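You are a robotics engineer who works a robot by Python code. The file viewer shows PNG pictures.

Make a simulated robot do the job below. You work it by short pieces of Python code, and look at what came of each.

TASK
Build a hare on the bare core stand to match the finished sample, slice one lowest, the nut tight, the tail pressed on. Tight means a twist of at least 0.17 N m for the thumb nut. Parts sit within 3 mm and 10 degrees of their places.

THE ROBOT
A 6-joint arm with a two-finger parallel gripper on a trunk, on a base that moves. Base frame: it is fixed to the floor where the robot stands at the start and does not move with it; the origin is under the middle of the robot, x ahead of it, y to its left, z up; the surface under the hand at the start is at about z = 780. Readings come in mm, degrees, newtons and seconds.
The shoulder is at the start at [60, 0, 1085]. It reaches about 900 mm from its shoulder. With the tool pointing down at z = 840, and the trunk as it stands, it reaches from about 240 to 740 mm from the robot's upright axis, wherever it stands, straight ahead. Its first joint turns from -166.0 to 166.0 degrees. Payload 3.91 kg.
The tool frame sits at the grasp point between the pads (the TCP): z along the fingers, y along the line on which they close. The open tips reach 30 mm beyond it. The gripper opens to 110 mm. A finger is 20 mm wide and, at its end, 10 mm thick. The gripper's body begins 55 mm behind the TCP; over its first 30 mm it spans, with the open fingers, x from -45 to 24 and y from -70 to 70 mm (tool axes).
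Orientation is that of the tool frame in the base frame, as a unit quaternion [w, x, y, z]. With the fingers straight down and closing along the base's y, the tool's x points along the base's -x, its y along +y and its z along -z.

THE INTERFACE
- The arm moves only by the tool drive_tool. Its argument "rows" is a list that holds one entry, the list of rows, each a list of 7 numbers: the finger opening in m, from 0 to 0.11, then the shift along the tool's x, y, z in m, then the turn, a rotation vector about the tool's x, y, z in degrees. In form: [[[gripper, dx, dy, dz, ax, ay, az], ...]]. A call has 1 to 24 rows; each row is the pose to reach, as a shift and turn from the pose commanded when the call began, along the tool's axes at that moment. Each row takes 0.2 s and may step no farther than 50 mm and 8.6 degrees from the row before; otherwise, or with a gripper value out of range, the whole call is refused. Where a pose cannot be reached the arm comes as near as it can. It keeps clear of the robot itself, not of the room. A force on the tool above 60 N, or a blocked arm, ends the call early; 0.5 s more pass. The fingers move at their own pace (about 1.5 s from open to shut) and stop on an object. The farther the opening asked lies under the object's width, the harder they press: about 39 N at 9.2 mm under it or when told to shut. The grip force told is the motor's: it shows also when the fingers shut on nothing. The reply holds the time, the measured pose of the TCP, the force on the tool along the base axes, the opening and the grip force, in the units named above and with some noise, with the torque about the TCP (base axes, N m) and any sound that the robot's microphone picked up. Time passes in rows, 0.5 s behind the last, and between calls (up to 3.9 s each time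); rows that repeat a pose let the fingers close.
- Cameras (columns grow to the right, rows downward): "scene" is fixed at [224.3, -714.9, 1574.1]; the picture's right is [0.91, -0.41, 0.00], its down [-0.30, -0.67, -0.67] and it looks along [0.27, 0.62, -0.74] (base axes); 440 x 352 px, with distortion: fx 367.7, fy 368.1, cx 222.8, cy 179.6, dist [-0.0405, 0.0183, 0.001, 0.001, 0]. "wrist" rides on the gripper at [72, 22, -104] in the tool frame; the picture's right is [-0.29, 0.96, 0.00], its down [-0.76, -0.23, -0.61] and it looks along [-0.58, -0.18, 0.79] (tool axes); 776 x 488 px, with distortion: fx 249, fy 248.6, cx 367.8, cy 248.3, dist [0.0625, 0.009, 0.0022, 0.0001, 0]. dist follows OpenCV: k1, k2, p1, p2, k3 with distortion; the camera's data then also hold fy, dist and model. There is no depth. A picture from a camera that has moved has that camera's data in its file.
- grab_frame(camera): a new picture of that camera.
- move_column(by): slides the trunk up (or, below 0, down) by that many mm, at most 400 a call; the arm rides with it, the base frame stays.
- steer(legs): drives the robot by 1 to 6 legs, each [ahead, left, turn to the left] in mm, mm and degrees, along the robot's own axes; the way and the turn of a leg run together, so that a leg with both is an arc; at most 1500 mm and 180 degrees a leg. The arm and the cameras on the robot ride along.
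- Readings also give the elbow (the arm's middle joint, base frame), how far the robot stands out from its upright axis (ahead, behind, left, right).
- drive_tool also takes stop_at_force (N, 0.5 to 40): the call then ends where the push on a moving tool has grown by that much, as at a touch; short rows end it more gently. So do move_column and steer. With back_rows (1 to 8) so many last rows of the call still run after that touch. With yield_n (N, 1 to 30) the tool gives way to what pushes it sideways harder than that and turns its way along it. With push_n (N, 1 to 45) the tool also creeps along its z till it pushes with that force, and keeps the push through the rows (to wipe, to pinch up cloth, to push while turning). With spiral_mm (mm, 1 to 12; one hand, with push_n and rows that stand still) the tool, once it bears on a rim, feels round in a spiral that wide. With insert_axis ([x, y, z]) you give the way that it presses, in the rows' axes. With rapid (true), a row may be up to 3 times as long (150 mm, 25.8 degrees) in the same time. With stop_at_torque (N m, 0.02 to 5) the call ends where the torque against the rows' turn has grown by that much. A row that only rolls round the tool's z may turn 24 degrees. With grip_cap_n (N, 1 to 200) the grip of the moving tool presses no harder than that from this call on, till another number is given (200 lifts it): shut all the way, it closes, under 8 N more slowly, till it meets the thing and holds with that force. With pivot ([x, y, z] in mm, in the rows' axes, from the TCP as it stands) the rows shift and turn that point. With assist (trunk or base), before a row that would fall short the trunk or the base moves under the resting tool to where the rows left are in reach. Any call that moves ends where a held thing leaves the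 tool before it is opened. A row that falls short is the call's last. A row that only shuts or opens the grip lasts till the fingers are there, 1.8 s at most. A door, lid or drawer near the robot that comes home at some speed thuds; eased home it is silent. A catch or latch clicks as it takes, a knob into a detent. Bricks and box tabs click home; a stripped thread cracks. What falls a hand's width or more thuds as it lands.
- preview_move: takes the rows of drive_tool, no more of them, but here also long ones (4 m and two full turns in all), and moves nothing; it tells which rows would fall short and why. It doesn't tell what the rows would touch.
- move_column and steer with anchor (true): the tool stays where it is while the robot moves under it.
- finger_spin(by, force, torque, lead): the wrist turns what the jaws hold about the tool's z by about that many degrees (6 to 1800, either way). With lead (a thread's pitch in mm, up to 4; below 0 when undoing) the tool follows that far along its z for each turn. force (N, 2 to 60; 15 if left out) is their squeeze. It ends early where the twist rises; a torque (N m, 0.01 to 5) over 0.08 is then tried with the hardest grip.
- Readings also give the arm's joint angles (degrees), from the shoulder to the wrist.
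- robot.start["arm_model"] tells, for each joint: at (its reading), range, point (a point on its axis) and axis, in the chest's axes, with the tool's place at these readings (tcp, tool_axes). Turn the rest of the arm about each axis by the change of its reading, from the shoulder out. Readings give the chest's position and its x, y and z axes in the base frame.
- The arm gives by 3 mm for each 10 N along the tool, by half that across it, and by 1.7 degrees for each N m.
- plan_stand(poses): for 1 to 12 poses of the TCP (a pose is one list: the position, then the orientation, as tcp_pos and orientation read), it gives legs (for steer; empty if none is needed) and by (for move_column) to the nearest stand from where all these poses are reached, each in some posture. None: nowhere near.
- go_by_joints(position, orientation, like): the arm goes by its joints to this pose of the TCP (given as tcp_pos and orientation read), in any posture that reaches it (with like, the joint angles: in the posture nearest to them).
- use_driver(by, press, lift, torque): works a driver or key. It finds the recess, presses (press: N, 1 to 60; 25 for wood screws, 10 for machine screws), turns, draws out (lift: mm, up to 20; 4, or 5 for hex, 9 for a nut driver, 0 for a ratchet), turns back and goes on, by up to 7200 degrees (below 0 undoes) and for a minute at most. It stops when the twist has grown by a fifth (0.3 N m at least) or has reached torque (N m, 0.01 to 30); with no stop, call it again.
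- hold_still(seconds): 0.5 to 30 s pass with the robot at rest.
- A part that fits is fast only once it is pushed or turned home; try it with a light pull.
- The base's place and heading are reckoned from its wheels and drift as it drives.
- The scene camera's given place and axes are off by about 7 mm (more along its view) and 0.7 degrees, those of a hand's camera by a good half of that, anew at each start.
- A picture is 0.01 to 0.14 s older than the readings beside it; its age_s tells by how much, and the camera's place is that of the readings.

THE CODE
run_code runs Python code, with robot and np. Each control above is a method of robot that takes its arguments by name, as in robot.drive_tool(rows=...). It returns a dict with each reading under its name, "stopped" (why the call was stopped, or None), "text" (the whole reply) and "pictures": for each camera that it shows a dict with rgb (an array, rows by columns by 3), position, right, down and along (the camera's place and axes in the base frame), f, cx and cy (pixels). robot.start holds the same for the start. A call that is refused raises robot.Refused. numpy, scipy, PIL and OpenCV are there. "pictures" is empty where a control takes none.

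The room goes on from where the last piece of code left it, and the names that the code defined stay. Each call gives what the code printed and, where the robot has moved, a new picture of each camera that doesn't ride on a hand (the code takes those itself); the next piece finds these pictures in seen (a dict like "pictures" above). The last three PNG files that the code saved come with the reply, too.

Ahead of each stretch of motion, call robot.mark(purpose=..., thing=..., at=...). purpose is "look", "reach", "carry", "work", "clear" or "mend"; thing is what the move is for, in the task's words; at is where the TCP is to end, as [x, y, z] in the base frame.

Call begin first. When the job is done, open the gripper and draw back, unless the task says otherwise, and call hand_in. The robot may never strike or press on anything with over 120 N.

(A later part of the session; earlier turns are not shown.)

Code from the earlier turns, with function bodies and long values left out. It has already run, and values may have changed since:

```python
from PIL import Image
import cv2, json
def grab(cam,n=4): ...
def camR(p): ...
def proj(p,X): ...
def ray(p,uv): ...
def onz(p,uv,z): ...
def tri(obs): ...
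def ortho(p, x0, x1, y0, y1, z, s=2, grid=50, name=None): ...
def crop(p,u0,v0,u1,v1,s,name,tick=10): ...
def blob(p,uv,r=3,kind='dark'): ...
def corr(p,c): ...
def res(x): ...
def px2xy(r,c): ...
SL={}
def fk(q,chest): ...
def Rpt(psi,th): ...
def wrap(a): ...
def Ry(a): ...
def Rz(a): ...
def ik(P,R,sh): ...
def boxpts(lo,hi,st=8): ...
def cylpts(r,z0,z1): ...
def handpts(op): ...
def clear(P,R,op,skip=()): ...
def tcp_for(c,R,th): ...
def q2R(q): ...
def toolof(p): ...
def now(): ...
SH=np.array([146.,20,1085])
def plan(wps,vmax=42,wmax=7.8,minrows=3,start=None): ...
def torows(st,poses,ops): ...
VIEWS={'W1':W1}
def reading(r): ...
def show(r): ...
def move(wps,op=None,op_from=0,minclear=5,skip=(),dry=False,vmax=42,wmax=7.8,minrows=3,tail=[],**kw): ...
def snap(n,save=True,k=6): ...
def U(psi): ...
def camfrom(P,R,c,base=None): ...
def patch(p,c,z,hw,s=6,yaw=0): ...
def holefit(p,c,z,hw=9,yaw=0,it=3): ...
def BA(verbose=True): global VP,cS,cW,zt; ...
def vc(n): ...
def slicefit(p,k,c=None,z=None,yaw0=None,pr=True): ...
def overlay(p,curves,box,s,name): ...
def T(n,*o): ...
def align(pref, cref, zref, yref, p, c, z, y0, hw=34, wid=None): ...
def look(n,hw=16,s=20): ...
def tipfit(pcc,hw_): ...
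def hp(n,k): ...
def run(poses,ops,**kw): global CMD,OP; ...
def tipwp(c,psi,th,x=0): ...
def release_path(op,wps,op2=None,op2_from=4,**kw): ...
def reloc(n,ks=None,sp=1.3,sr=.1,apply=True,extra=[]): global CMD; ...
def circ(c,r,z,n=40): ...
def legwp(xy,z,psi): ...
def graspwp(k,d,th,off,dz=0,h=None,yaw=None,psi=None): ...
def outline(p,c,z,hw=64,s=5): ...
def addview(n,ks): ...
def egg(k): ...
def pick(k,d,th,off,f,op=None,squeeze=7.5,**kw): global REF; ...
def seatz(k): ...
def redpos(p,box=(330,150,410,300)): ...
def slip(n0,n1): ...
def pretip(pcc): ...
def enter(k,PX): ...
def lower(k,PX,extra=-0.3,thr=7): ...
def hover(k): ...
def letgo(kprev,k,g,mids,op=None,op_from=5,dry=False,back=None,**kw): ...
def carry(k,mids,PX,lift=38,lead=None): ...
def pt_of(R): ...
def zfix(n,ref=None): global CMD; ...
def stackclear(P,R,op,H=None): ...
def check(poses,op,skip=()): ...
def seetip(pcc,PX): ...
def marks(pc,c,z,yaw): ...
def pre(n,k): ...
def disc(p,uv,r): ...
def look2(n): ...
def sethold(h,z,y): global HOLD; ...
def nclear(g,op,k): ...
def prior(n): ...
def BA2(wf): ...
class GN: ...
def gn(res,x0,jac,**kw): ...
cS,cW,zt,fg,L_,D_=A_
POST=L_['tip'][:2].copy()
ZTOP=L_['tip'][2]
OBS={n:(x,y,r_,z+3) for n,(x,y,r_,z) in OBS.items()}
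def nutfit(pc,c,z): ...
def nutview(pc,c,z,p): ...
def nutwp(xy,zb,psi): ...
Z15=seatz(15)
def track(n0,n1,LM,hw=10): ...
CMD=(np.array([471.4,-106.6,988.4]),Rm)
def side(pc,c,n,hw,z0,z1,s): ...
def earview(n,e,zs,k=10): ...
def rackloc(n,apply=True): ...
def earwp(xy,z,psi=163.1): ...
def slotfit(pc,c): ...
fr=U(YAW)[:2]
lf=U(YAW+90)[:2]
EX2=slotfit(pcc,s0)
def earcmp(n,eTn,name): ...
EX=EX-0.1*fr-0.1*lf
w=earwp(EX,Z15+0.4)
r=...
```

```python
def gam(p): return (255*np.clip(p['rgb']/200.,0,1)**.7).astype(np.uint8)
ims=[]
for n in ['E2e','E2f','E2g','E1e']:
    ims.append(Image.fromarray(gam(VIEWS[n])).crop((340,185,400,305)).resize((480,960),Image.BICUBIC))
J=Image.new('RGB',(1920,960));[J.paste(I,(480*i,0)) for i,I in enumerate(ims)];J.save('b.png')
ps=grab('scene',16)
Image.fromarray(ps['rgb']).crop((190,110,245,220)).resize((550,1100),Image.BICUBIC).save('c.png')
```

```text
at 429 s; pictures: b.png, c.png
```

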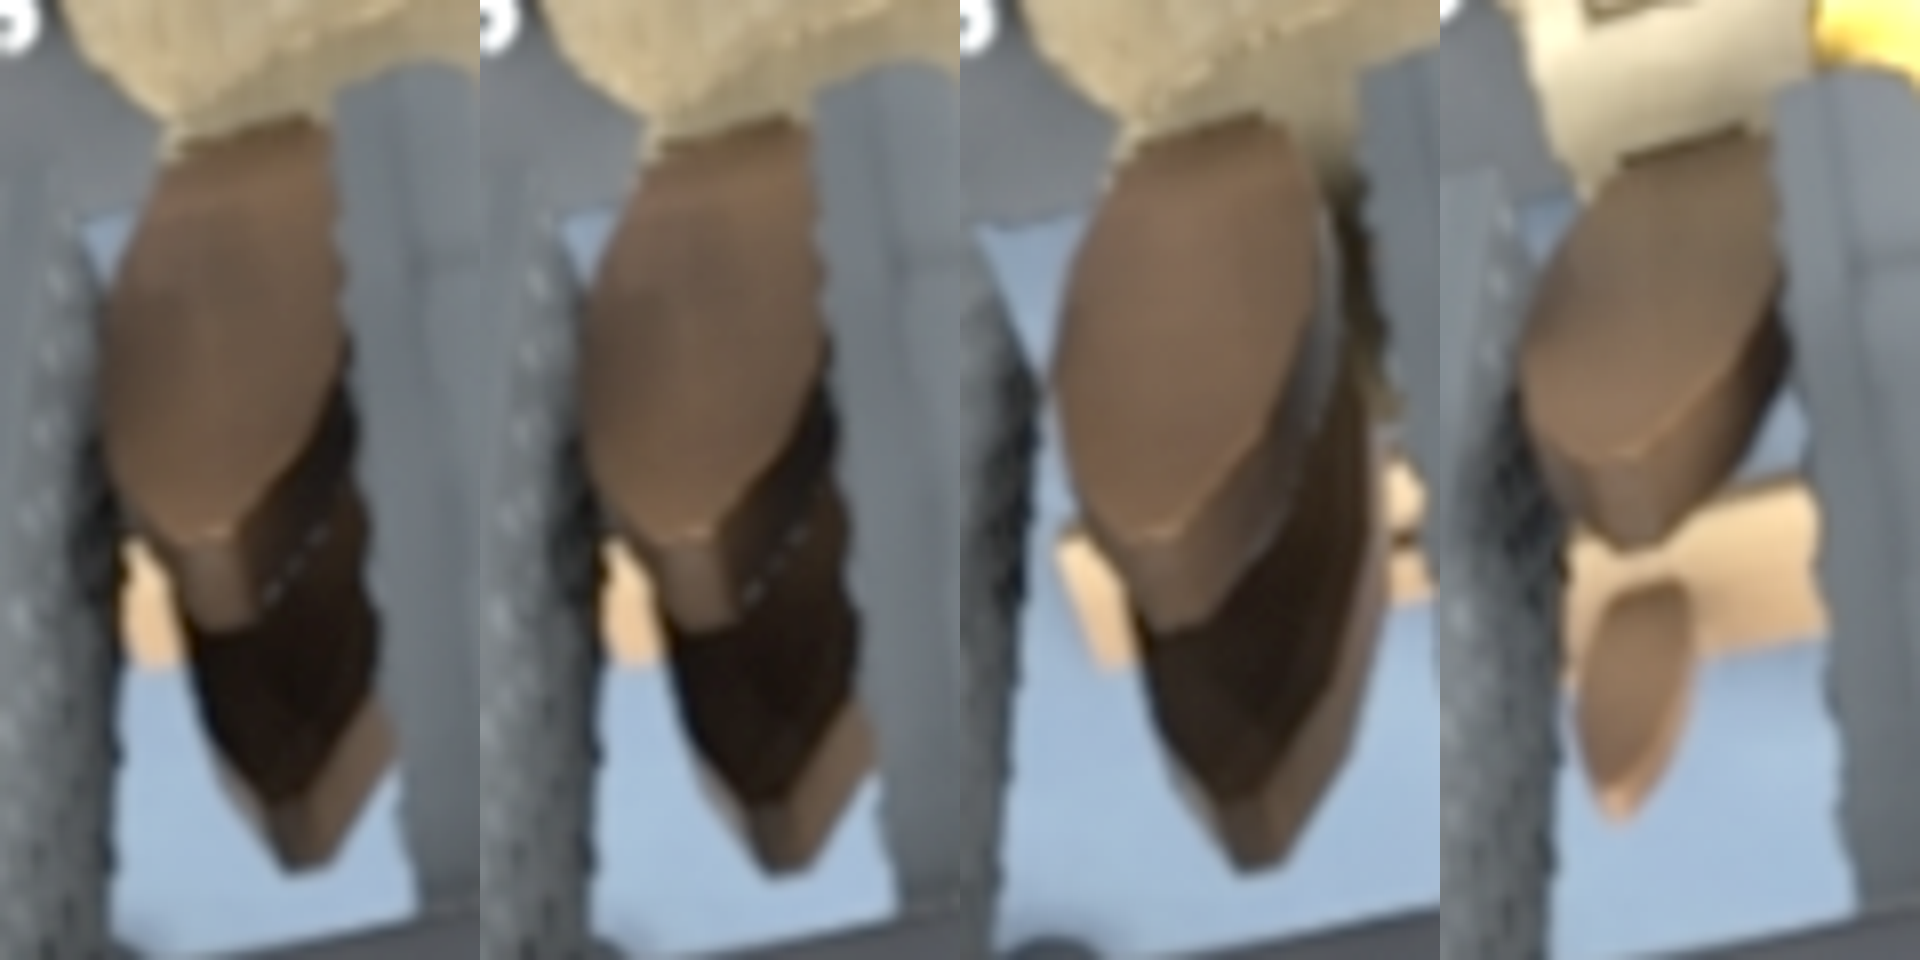

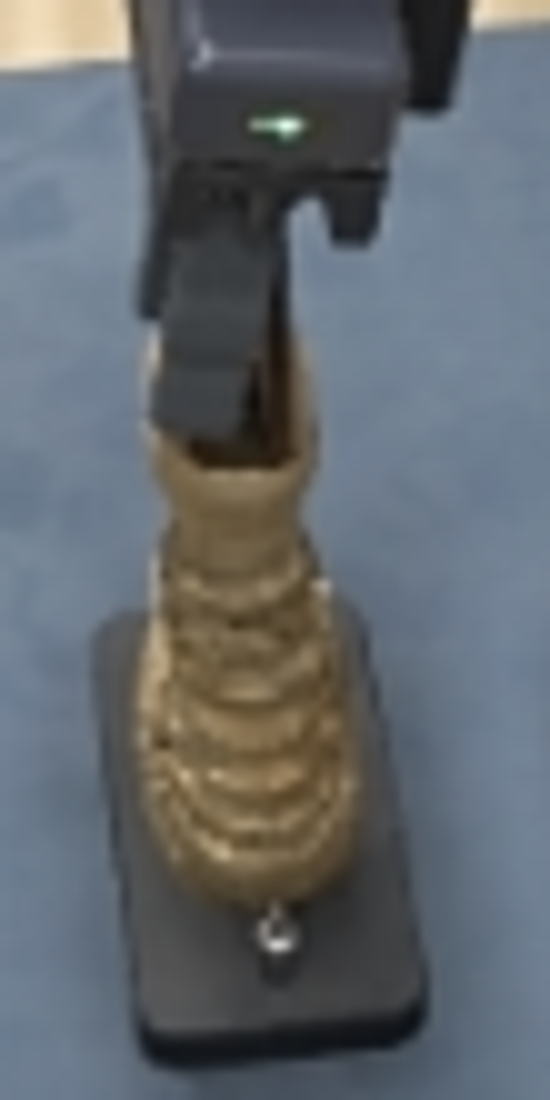

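```python
OBS['hearN']=(EX[0],EX[1],6,1025.5)
for nm,c in (('F',OBS['hearF']),('N',OBS['hearN'])):
    for s_,k in ((1,'f'),(-1,'r')):
        q=np.array(c[:2])+s_*6*fr; OBS['hear'+nm+k]=(q[0],q[1],4.5,1012)
STUD=np.array([450.8,-175.6])
for psi,th in [(73,20),(73,25),(73,30),(73,35),(63,25),(83,25),(253,-15),(253,-20),(253,-25)]:
    out=[]
    for z in (850,831):
        w=tipwp([*STUD,z],psi,th,0);R=Rpt(psi,th)
        out.append((clear(w[0],R,30,('stud',)),round(stackclear(w[0],R,30),1)))
    print(psi,th,out,ik(w[0],R,SH))
for psi in (163,133,103,73,43,13):
    w=tipwp([687.2,-138,795.5],psi,28,0);R=Rpt(psi,28);print(psi,clear(w[0],R,36,('tail',)),ik(w[0],R,SH))
print({k:SL[k] for k in SL})
```

```text
73 20 [((-1, 'hearFr'), np.float64(10.9)), ((-1, 'hearFr'), np.float64(5.9))] [array([ 44.08564759,  46.87657648, 102.29100939,  26.32917754,
        43.35866087,  41.6548028 ]), array([  44.08564759,   46.87657648,  102.29100939, -153.67082246,
        -43.35866087, -138.3451972 ])]
73 25 [((9, 'hearFr'), np.float64(11.6)), ((8, 'hearFr'), np.float64(6.1))] [array([ 46.49823741,  48.72158491, 100.37239605,  29.73161665,
        47.8759941 ,  37.06644836]), array([  46.49823741,   48.72158491,  100.37239605, -150.26838335,
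        -47.8759941 , -142.93355164])]
73 30 [((23, 'hearFr'), np.float64(12.3)), ((22, 'hearFr'), np.float64(6.4))] [array([48.71136857, 50.806252  , 98.31181301, 32.40715316, 52.52983195,
       33.37775537]), array([  48.71136857,   50.806252  ,   98.31181301, -147.59284684,
        -52.52983195, -146.62224463])]
73 35 [((28, 'hearFr'), np.float64(13.1)), ((28, 'hearFr'), np.float64(6.8))] [array([50.72218047, 53.10019356, 96.12725325, 34.55535045, 57.25502998,
       30.39413207]), array([  50.72218047,   53.10019356,   96.12725325, -145.44464955,
        -57.25502998, -149.60586793])]
63 25 [((14, 'hearFr'), np.float64(9.6)), ((14, 'hearFr'), np.float64(3.3))] [array([ 47.56686284,  47.60970685, 103.45694902,  34.84307791,
        43.8332282 ,  40.84616245]), array([  47.56686284,   47.60970685,  103.45694902, -145.15692209,
        -43.8332282 , -139.15383755])]
83 25 [((6, 'hearFr'), np.float64(9.7)), ((3, 'hearFr'), np.float64(3.4))] [array([45.1443444 , 49.79254237, 97.49168983, 25.10259391, 51.57755511,
       32.8571525 ]), array([  45.1443444 ,   49.79254237,   97.49168983, -154.89740609,
        -51.57755511, -147.1428475 ])]
253 -15 [((15, 'hearNr'), np.float64(10.3)), ((15, 'hearNr'), np.float64(5.7))] [array([  41.48134256,   45.30224573,  104.04934921,   21.94337824,
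         39.07489677, -132.60671026]), array([  41.48134256,   45.30224573,  104.04934921, -158.05662176,
        -39.07489677,   47.39328974])]
253 -20 [((23, 'hearFr'), np.float64(10.9)), ((23, 'hearFr'), np.float64(5.9))] [array([  44.08564759,   46.87657648,  102.29100939,   26.32917754,
         43.35866087, -138.3451972 ]), array([  44.08564759,   46.87657648,  102.29100939, -153.67082246,
        -43.35866087,   41.6548028 ])]
253 -25 [((27, 'hearFr'), np.float64(11.6)), ((27, 'hearFr'), np.float64(6.1))] [array([  46.49823741,   48.72158491,  100.37239605,   29.73161665,
         47.8759941 , -142.93355164]), array([  46.49823741,   48.72158491,  100.37239605, -150.26838335,
        -47.8759941 ,   37.06644836])]
163 (83, 'stail') [array([ 16.39351658,  87.38183365,  19.92599948,   0.28975186,
       100.69070277,   0.58924897]), array([  16.39351658,   87.38183365,   19.92599948, -179.71024814,
       -100.69070277, -179.41075103])]
133 (57, 'stail') [array([21.16647137, 83.99126935, 27.29789709, 11.83683806, 94.19453159,
       24.02355508]), array([  21.16647137,   83.99126935,   27.29789709, -168.16316194,
        -94.19453159, -155.97644492])]
103 (21, 'sears') [array([25.12954563, 77.11083106, 42.57144963, 22.07431681, 79.31606442,
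       44.06360125]), array([  25.12954563,   77.11083106,   42.57144963, -157.92568319,
        -79.31606442, -135.93639875])]
73 (10, 'sears') [array([27.37281074, 69.88109774, 59.26468703, 32.03161745, 60.53808732,
       61.18393109]), array([  27.37281074,   69.88109774,   59.26468703, -147.96838255,
        -60.53808732, -118.81606891])]
43 (59, 'stail') [array([26.86145058, 63.81306763, 74.12788863, 43.07210165, 40.19721187,
       77.02452074]), array([  26.86145058,   63.81306763,   74.12788863, -136.92789835,
        -40.19721187, -102.97547926])]
13 (38, 'hearF') [array([22.85683531, 59.84632601, 84.59621898, 53.44425504, 20.01984256,
       95.73550235]), array([  22.85683531,   59.84632601,   84.59621898, -126.55574496,
        -20.01984256,  -84.26449765])]
{'2': {'h': array([ 500.9436894 , -386.32612999]), 'yaw': -38.0, 'front': 23, 'rear': 57, 'w': 58.6, 'wid': -4}, '3': {'h': array([ 658.71439791, -203.04046515]), 'yaw': 170.4, 'front': 23, 'rear': 59, 'w': 56.6, 'wid': -2.4}, '4': {'h': array([564.88894024,  -6.88412391]), 'yaw': -11.1, 'front': 24, 'rear': 55, 'w': 54, 'wid': -3}, '8': {'h': array([ 424.08152347, -303.43716823]), 'yaw': 81.1, 'front': 40, 'rear': 27, 'w': 40, 'wid': 1.5}, '9': {'h': array([ 473.63864859, -461.14415026]), 'yaw': 76, 'front': 30, 'rear': 20, 'w': 34, 'wid': 0}, '10': {'h': array([ 399.90447709, -220.52457587]), 'yaw': 1, 'front': 20, 'rear': 14, 'w': 28, 'wid': 0.3}, '12': {'h': array([ 385.52499977, -375.92824425]), 'yaw': -137, 'front': 53, 'rear': 19, 'w': 36.6, 'wid': 4}, '14': {'h': array([ 532.54188451, -272.87896685]), 'yaw': -18.6, 'front': 32, 'rear': 27, 'w': 40.5, 'wid': 0}, '15': {'h': array([529.75367505, 191.890012  ]), 'yaw': 3.3, 'front': 20, 'rear': 37, 'w': 40.5, 'wid': -2.3}, '11': {'h': array([815.67773621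, -31.19365912]), 'yaw': -134.6, 'front': 36, 'rear': 15, 'w': 30, 'wid': 3}, '7': {'h': array([668.7975055 ,  85.69358383]), 'yaw': 62, 'front': 45, 'rear': 36, 'w': 45, 'wid': 0}, '1': {'h': array([794.35552706,  75.21598299]), 'yaw': np.float64(105.46266966325094), 'front': 52, 'rear': 50, 'w': 58}, '13': {'h': array([ 562.03319552, -453.89409043]), 'yaw': -31.8, 'front': 45, 'rear': 23, 'w': 42.7, 'wid': 1}, '5': {'h': array([551.75449093,  89.71396817]), 'yaw': 136.6, 'front': 25, 'rear': 50, 'w': 50, 'wid': -2.4}, '6': {'h': array([688.60944808, -61.7343782 ]), 'yaw': 99, 'front': 26, 'rear': 43, 'w': 47, 'wid': -3.2}}
at 429 s; pictures: none, as the robot has not moved
```

```python
P0=CMD[0].copy()
mid=(np.array([560,-135,1050.]),112,22)
wp=[(P0+[-2.5,0.7,40],163.1,10),(P0+[3,0,66],160,11),(np.array([505,-130,1080.]),140,16),mid]
move(wp,op=34,op_from=4,dry=True)
pm=camfrom(mid[0],Rpt(mid[1],mid[2]),cW)
print(pm['position'],proj(pm,np.array([[*EX,1025],[472.8,-133.8,1025],[*EX,956],[687,-138,809]])))
st,poses=plan(wp,42,7.8,3,start=CMD)
print([clear(P,R,34) for P,R in poses])
```

```text
rows 11 clear (7, 'hearNr') qmin [25. 20. 75. -1. 67. -7.] qmax [ 27.  37. 100.  14.  87.  38.] dq 7.0
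  stack clear [35, 61, 90, 92, 93, 94, 91, 85, 80, 76, 75]
[ 567.96354588 -100.3046051  1167.91734211] [[199.58319129 198.24435819]
 [229.51513363 211.88852167]
 [260.55903515 191.10765888]
 [477.8367998  211.83092795]]
[(7, 'hearNr'), (9, 'hearNr'), (24, 'hearN'), (23, 'hearF'), (25, 'hearF'), (28, 'hearF'), (27, 'hearF'), (30, 'hearF'), (37, 'hearF'), (43, 'hearF'), (45, 'hearF')]
at 429 s; pictures: none, as the robot has not moved
```

```python
robot.mark(purpose='reach',thing='tail',at=tipwp([687.2,-138,796],50,30)[0].round(1).tolist())
r=move(wp,op=34,op_from=4)
p=snap('T0',True,12)
ims=[Image.fromarray(gam(p)).crop((185,165,285,235)).resize((1200,840),Image.BICUBIC),Image.fromarray(p['rgb']).crop((460,195,495,230)).resize((700,700),Image.BICUBIC)]
J=Image.new('RGB',(1900,840));J.paste(ims[0],(0,0));J.paste(ims[1],(1200,0));J.save('b.png')
```

```text
rows 11 clear (7, 'hearNr') qmin [25. 20. 75. -1. 67. -7.] qmax [ 27.  37. 100.  14.  87.  38.] dq 7.0
  stack clear [35, 61, 90, 92, 93, 94, 91, 85, 80, 76, 75]
t 431.5 stop None | cmd [ 560. -135. 1050.] [112.  22.] | cam-cmd [1.3 0.4 0.7] tcp-cmd [ 0.2 -0.7 -0.6] rot [ 0.02  0.19 -0.37] | F [0.0, 0.4, 0.7] M [0.03, -0.02, -0.02] op 33.6 0.1 chest z 1084.1
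at 432 s; pictures: scene, w.png, b.png
```

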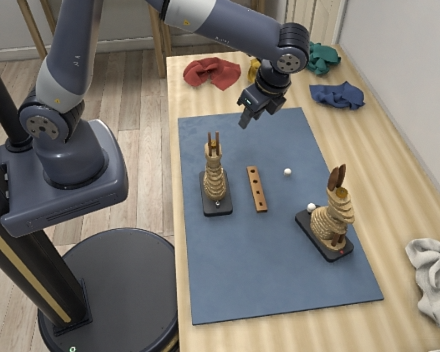

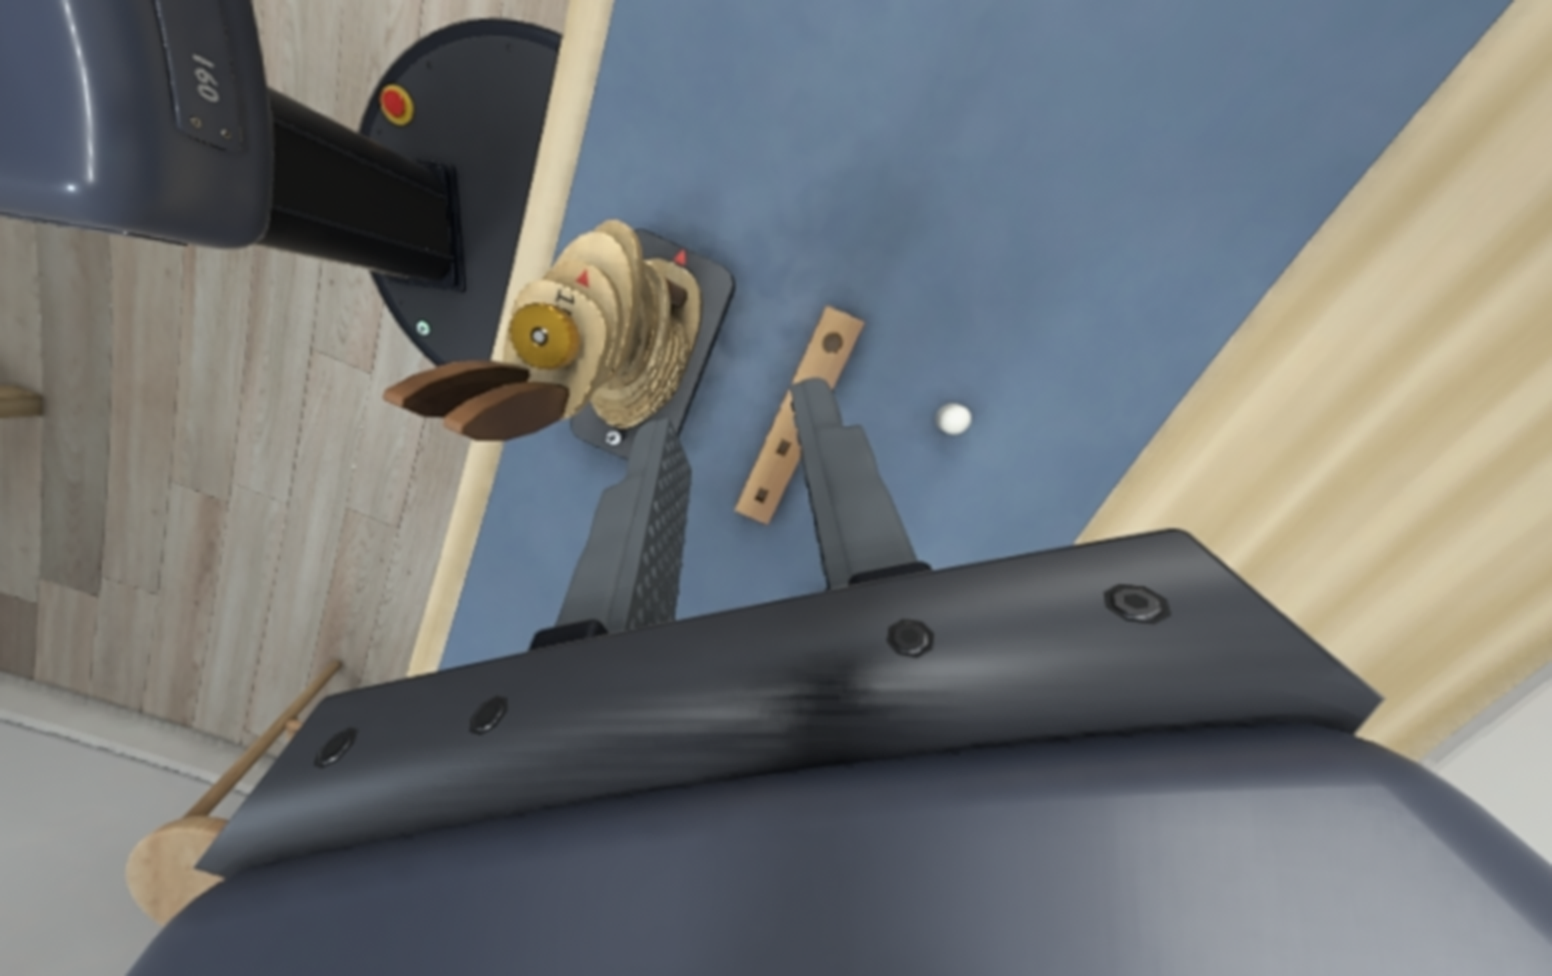

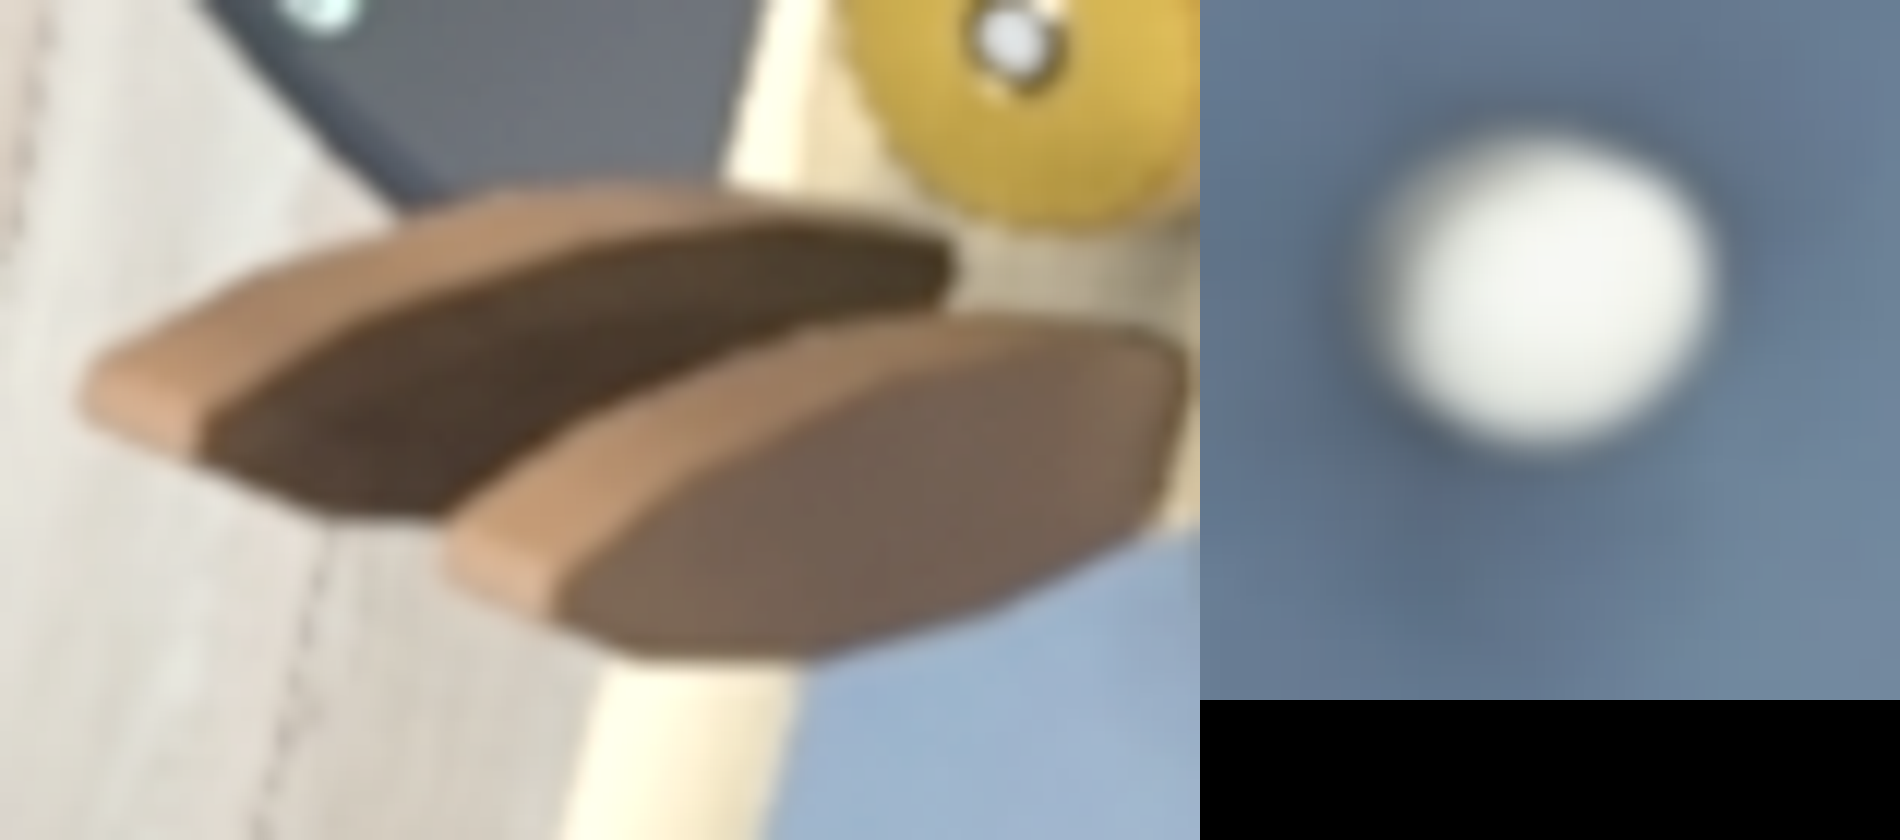

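```python
def tri2(obs):
    A=np.zeros((3,3));b=np.zeros(3);rs=[]
    for pc,uv in obs:
        X=onz(pc,uv,900) ; X=np.array(X).reshape(-1)[:3]; o=np.array(pc['position']); d=(X-o)/np.linalg.norm(X-o); M=np.eye(3)-np.outer(d,d);A+=M;b+=M@o;rs.append((M,o))
    X=np.linalg.solve(A,b);return X.round(2),[round(np.linalg.norm(M@(X-o)),2) for M,o in rs]
pa=camfrom(*VIEWS['E2g']['cmd'],cW,VIEWS['E2g']);pb=camfrom(*VIEWS['T0']['cmd'],cW,VIEWS['T0'])
print('near',tri2([(pa,(366.4,257.25)),(pb,(196.2,198.8))]))
print('far',tri2([(pa,(376.4,288.9)),(pb,(226.6,212.0))]))
print('post',proj(pb,np.array([[*POST,ZTOP]])),(185+1015/12-.5,165+42/12-.5))
```

```text
(p, uv, z)
near (array([ 454.92, -127.93, 1026.88]), [np.float64(0.36), np.float64(0.36)])
far (array([ 471.98, -133.53, 1026.28]), [np.float64(0.27), np.float64(0.27)])
post [[269.97318064 168.37487248]] (269.0833333333333, 168.0)
at 432 s; pictures: none, as the robot has not moved
```

```python
X=np.array([[663,-342,1025.]]);cand=[]
for n,p in VIEWS.items():
    pc=camfrom(*p['cmd'],cW,p) if 'cmd' in p else p
    d=X[0]-pc['position']; 
    if d@pc['along']<=0.45*np.linalg.norm(d): continue
    u,v=proj(pc,X)[0]
    if 15<u<760 and 15<v<270+ (590-u)*0.19: cand.append(n);print(n,round(u),round(v),pc['position'].round(0))
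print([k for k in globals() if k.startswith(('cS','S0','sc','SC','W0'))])
```

```text
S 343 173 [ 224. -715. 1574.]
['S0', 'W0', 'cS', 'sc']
at 432 s; pictures: none, as the robot has not moved
```

```python
print(onz(pb,(476.5,209.0),799.0))
TL=np.array([687.2,-138.0])
h=tipwp([*TL,826],52,30,0)
wp=[(np.array([632,-146,960.]),76,28),h]
r=move(wp,skip=())
p=snap('T1',True,12);pcc=camfrom(*CMD,cW,p)
uv=proj(pcc,np.array([[*TL,800]]))[0].astype(int)
overlay(pcc,[(circ(TL,10,789.3),'red'),(circ(TL,10,803),'lime')],(uv[0]-30,uv[1]-30,uv[0]+30,uv[1]+30),14,'b.png');
```

```text
[ 687.62204769 -135.37815853  799.        ]
rows 11 clear (13, 'tail') qmin [27. 38. 71. 15. 49. 39.] qmax [29. 62. 74. 41. 85. 72.] dq 6.0
  stack clear [74, 72, 71, 73, 82, 83, 77, 79, 82, 84, 84]
t 434.3 stop None | cmd [ 678.  -149.8  852. ] [52. 30.] | cam-cmd [1.8 0.4 1. ] tcp-cmd [-0.4 -0.8 -1.7] rot [ 0.12 -0.03 -0.09] | F [0.9, 0.5, -0.3] M [-0.03, 0.02, -0.01] op 33.6 0.0 chest z 1084.1
at 434 s; pictures: scene, w.png, b.png
```

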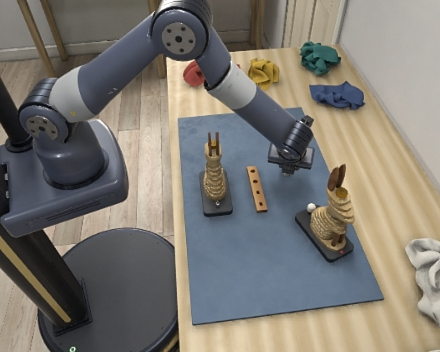

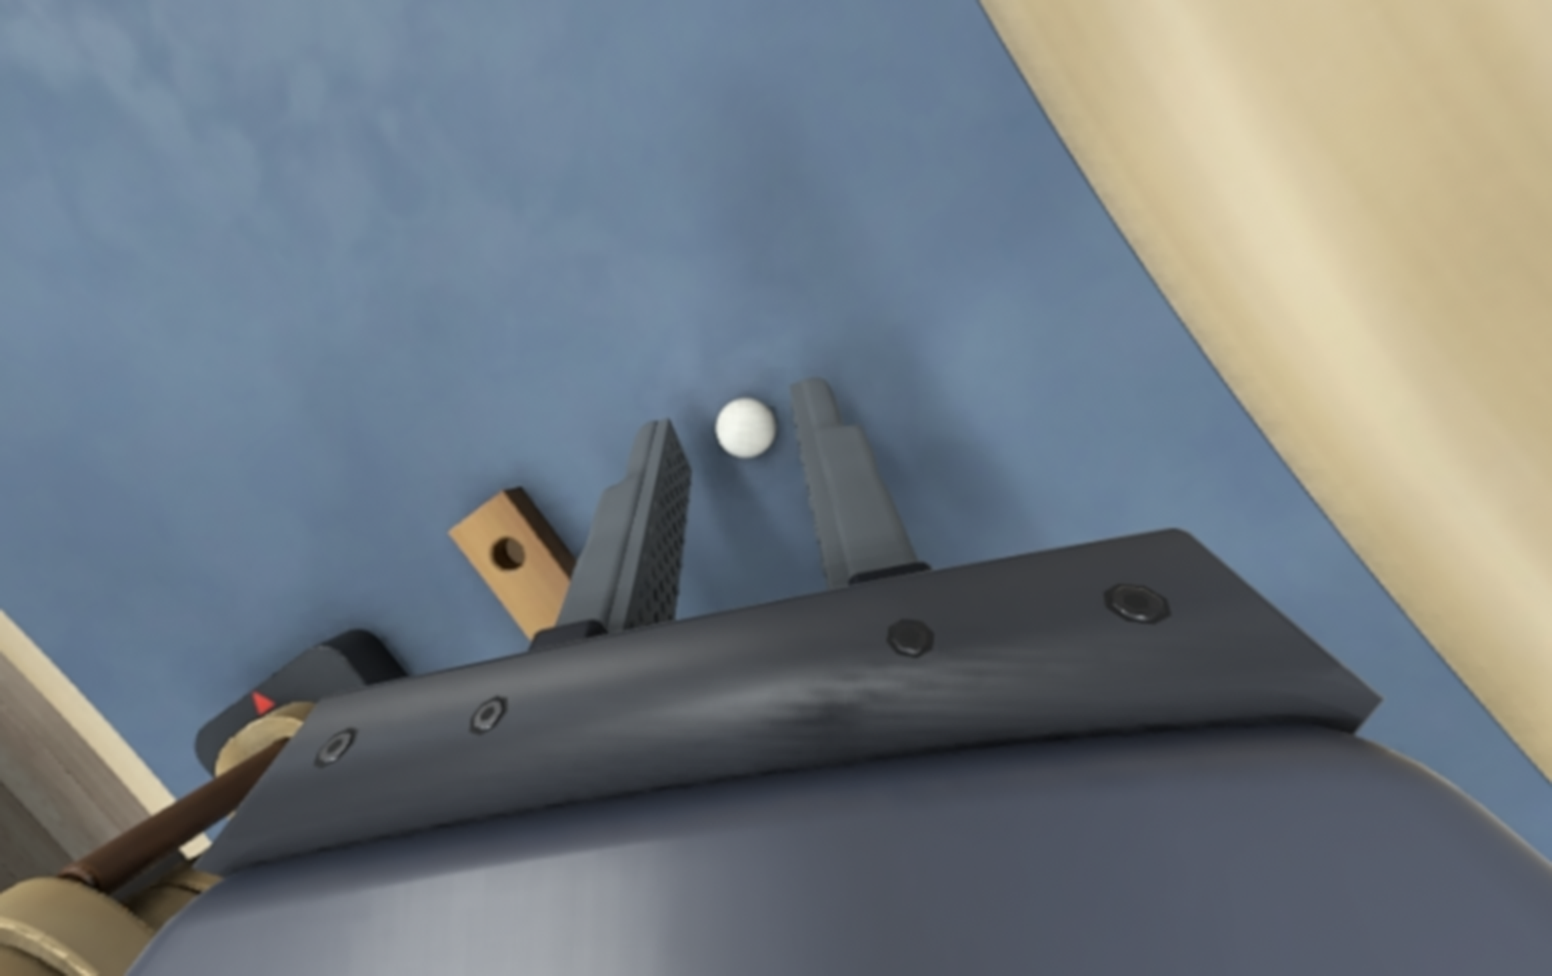

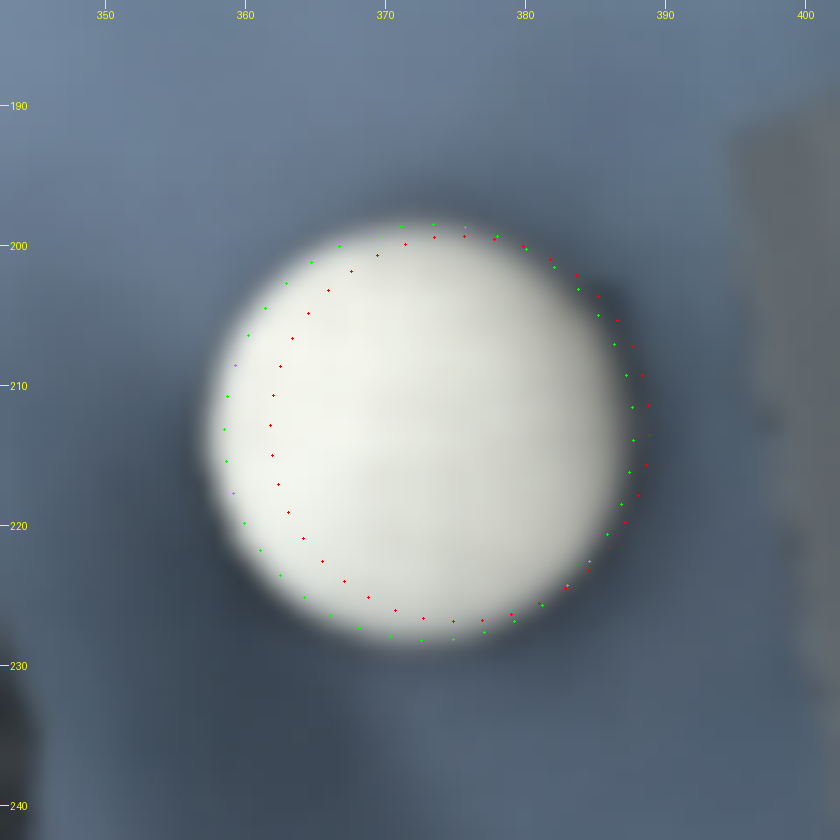

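```python
def best_views(X,k=8,minang=20):
    out=[]
    for n,p in VIEWS.items():
        if 'cmd' not in p: continue
        pc=camfrom(*p['cmd'],cW,p); d=X-pc['position'];L=np.linalg.norm(d)
        if d@pc['along']<=0.45*L: continue
        u,v=proj(pc,X[None])[0]; ang=np.degrees(np.arccos(-d[2]/L))
        if 15<u<760 and 15<v<255+(590-u)*0.19 and ang>minang and not (265<u<470 and v>185): out.append((L/np.sin(np.radians(ang))**.5,n,u,v,L,ang))
    return sorted(out)[:k]
def sheet(X,name,k=8,minang=20,half=22):
    J=Image.new('RGB',(1600,800))
    for i,(s_,n,u,v,L,ang) in enumerate(best_views(X,k,minang)):
        p=VIEWS[n];pc=camfrom(*p['cmd'],cW,p);d=X-pc['position'];d/=L;rt=np.cross(d,[0,0,1.]);rt/=np.linalg.norm(rt);up=np.cross(rt,d)
        a=(np.arange(400)+.5)/400*2*half-half;G=X+a[None,:,None]*rt-a[:,None,None]*up
        uv=proj(pc,G.reshape(-1,3)).reshape(400,400,2).astype(np.float32)
        I=cv2.remap(gam(p) if half<20 else p['rgb'],uv[...,0],uv[...,1],cv2.INTER_CUBIC);J.paste(Image.fromarray(I),(400*(i%4),400*(i//4)));print(n,round(L),round(ang))
    J.save(name)
import cv2
sheet(np.array([*TL,799.]),'a.png');print();sheet(np.array([*STUD,828.]),'b.png',half=19)
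```

```text
Nb 138 28
Nc 138 28
G6b 164 29
G3b 152 20
Na 171 22
P1e 283 56
P1d 284 56
G6a 201 23

G14b 184 52
P1e 162 38
P1d 163 38
L2d 197 37
L1f 185 31
G14a 213 43
L1e 189 30
P4c 178 26
at 434 s; pictures: a.png, b.png
```

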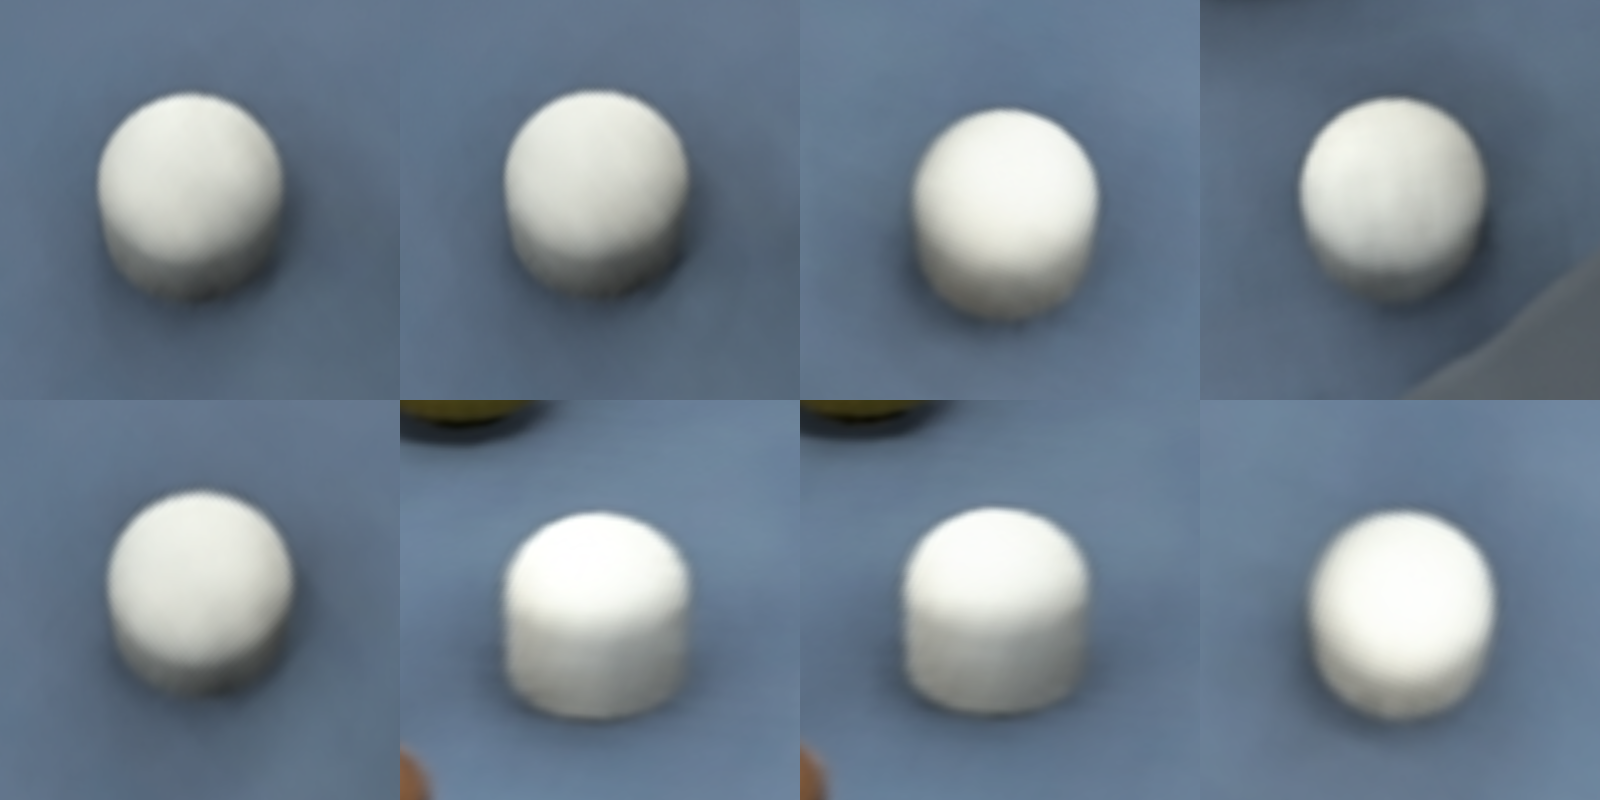

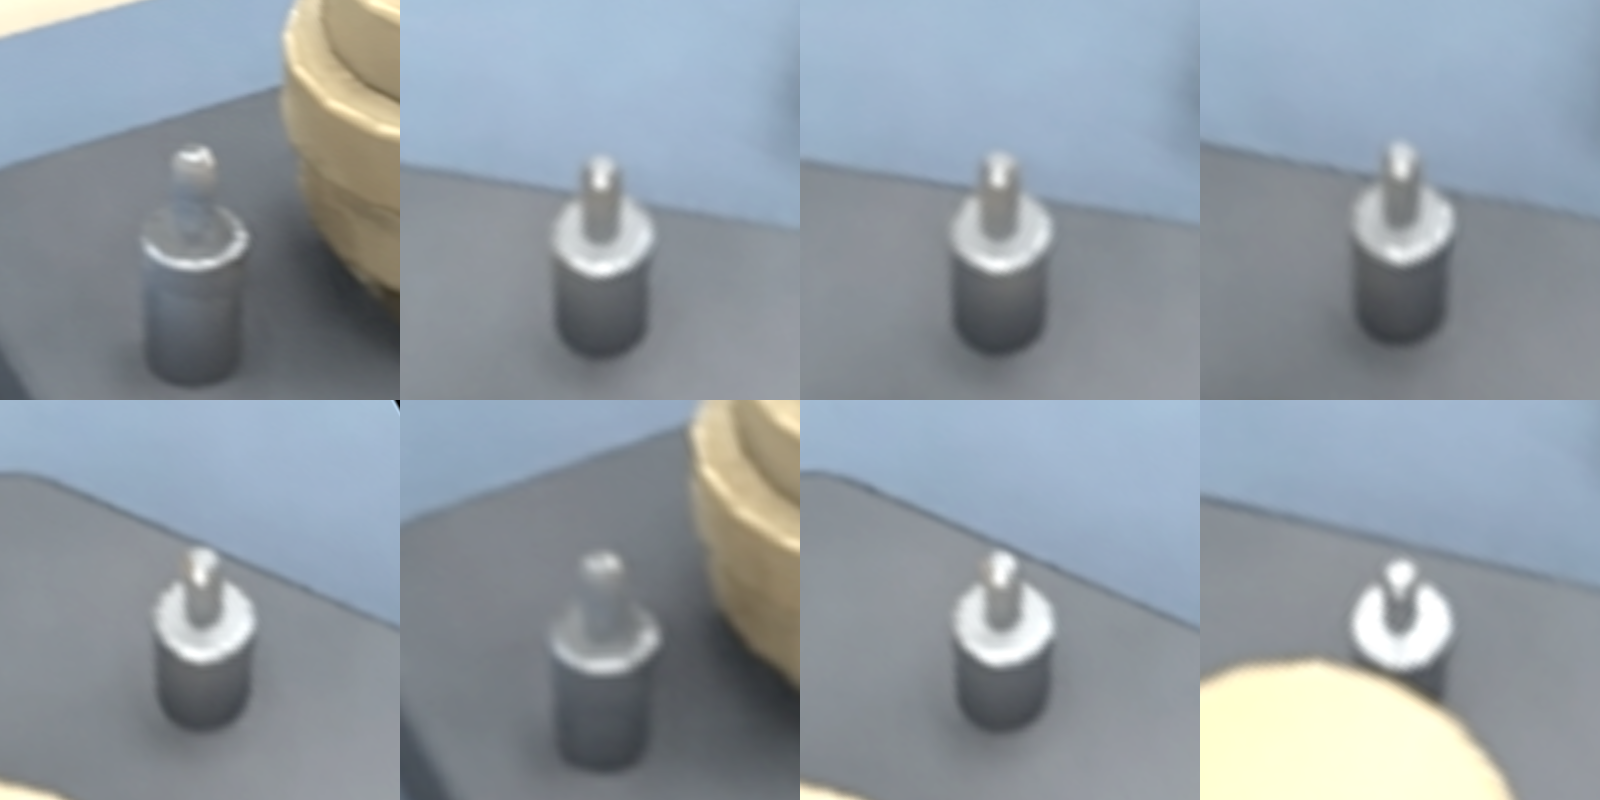

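```python
TL=np.array(onz(pcc,(372.05,213.15),803.)).reshape(-1)[:2];print(TL)
TTH=28
g=tipwp([*TL,794.6],52,TTH,-2);R=Rpt(52,TTH);print('low corner',(g[0]+R@[-10,0,30])[2])
r=move([g],vmax=14,skip=('tail',),tail=[9])
p=snap('T2',False,12);pcc=camfrom(*CMD,cW,p)
uv=proj(pcc,np.array([[*TL,800]]))[0].astype(int)
overlay(pcc,[(circ(TL,10,789.3),'red'),(circ(TL,10,802),'lime')],(uv[0]-35,uv[1]-35,uv[0]+35,uv[1]+35),13,'b.png');
```

```text
[ 687.00296904 -137.29592103]
low corner 790.844227497713
rows 5 clear (42, 'sears') qmin [27. 62. 70. 40. 46. 72.] qmax [28. 65. 71. 41. 49. 72.] dq 1.0
  stack clear [85, 85, 87, 86, 86]
t 436.2 stop None | cmd [ 679.4 -147.   822. ] [52. 28.] | cam-cmd [ 1.8 -0.5  0.6] tcp-cmd [-0.4 -1.2 -0.7] rot [ 0.08 -0.3  -0.1 ] | F [0.1, -0.1, 1.6] M [-0.02, -0.02, 0.0] op 18.7 36.6 chest z 1084.1
at 436 s; pictures: scene, b.png
```

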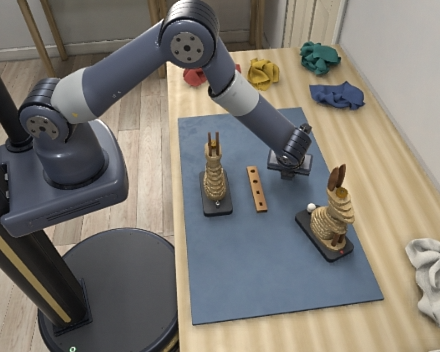

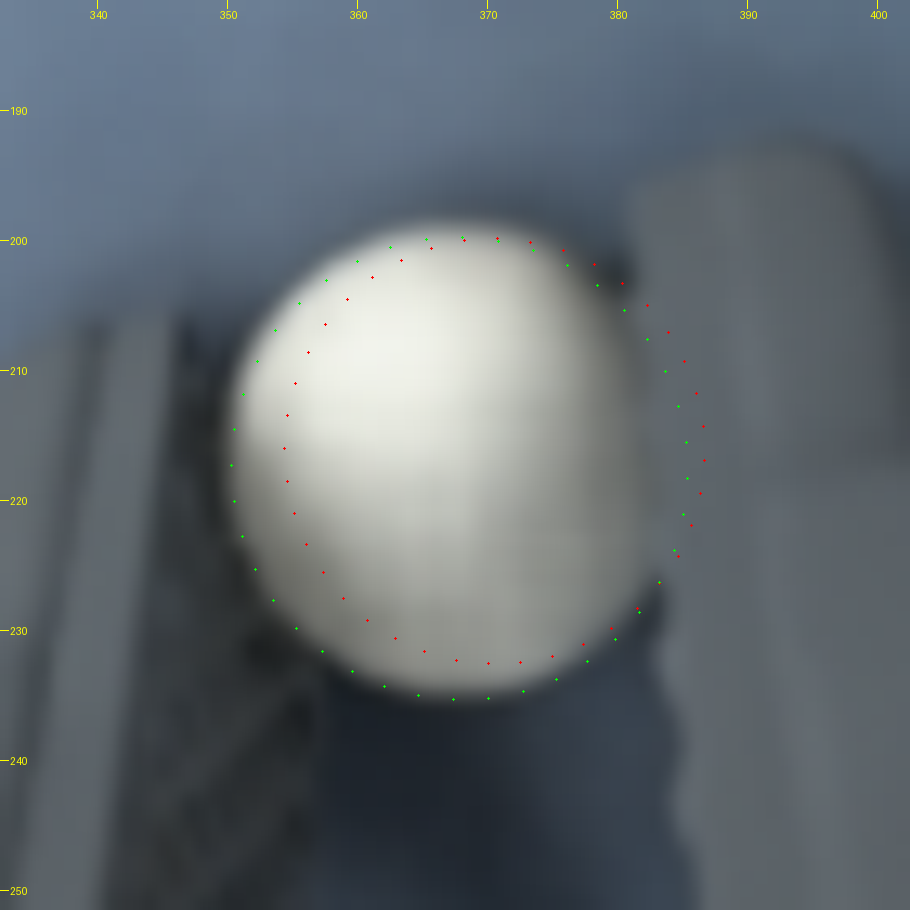

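```python
tc=np.array(onz(pcc,(367.8,216.85),802.)).reshape(-1)[:2];print(tc-TL)
tT=CMD[1].T@(np.array([*tc,789.3])-CMD[0]);print(tT)
OBS.pop('tail',None)
def tailwp(xy,z,psi=73.1): return (np.array([xy[0],xy[1],z])-Rpt(psi,TTH)@tT,psi,TTH)
wp=[tailwp(tc+[-2,0],812,52),tailwp([620,-165],858,58),tailwp([520,-205],860,69),tailwp(STUD-22*fr,843)]
robot.mark(purpose='carry',thing='tail',at=tailwp(STUD,834)[0].round(1).tolist())
r=move(wp,minclear=8)
p=snap('T3',True,12);pcc=camfrom(*CMD,cW,p)
uv=proj(pcc,np.array([[*STUD,823]]))[0].astype(int)
overlay(pcc,[(circ(STUD,5,823),'red'),(circ(STUD,2,832),'lime'),(circ(STUD-22*fr,10,843+12.7),'cyan')],(uv[0]-30,uv[1]-20,uv[0]+30,uv[1]+60),12,'b.png');
```

```text
[0.4627888 0.2911224]
[-4.03407389  0.18544971 34.921085  ]
rows 10 clear (24, 'stud') qmin [27. 48. 71. 29. 47. 36.] qmax [50. 64. 97. 39. 58. 74.] dq 7.0
  stack clear [86, 80, 67, 53, 40, 40, 34, 26, 25, 25]
t 438.7 stop None | cmd [ 440.5 -208.9  875.7] [73.1 28. ] | cam-cmd [0.7 1.3 0.6] tcp-cmd [-0.3  0.2 -1. ] rot [-0.24 -0.04 -0.21] | F [0.2, -0.6, -0.2] M [-0.03, 0.03, 0.0] op 18.7 36.9 chest z 1084.1
at 439 s; pictures: scene, w.png, b.png
```

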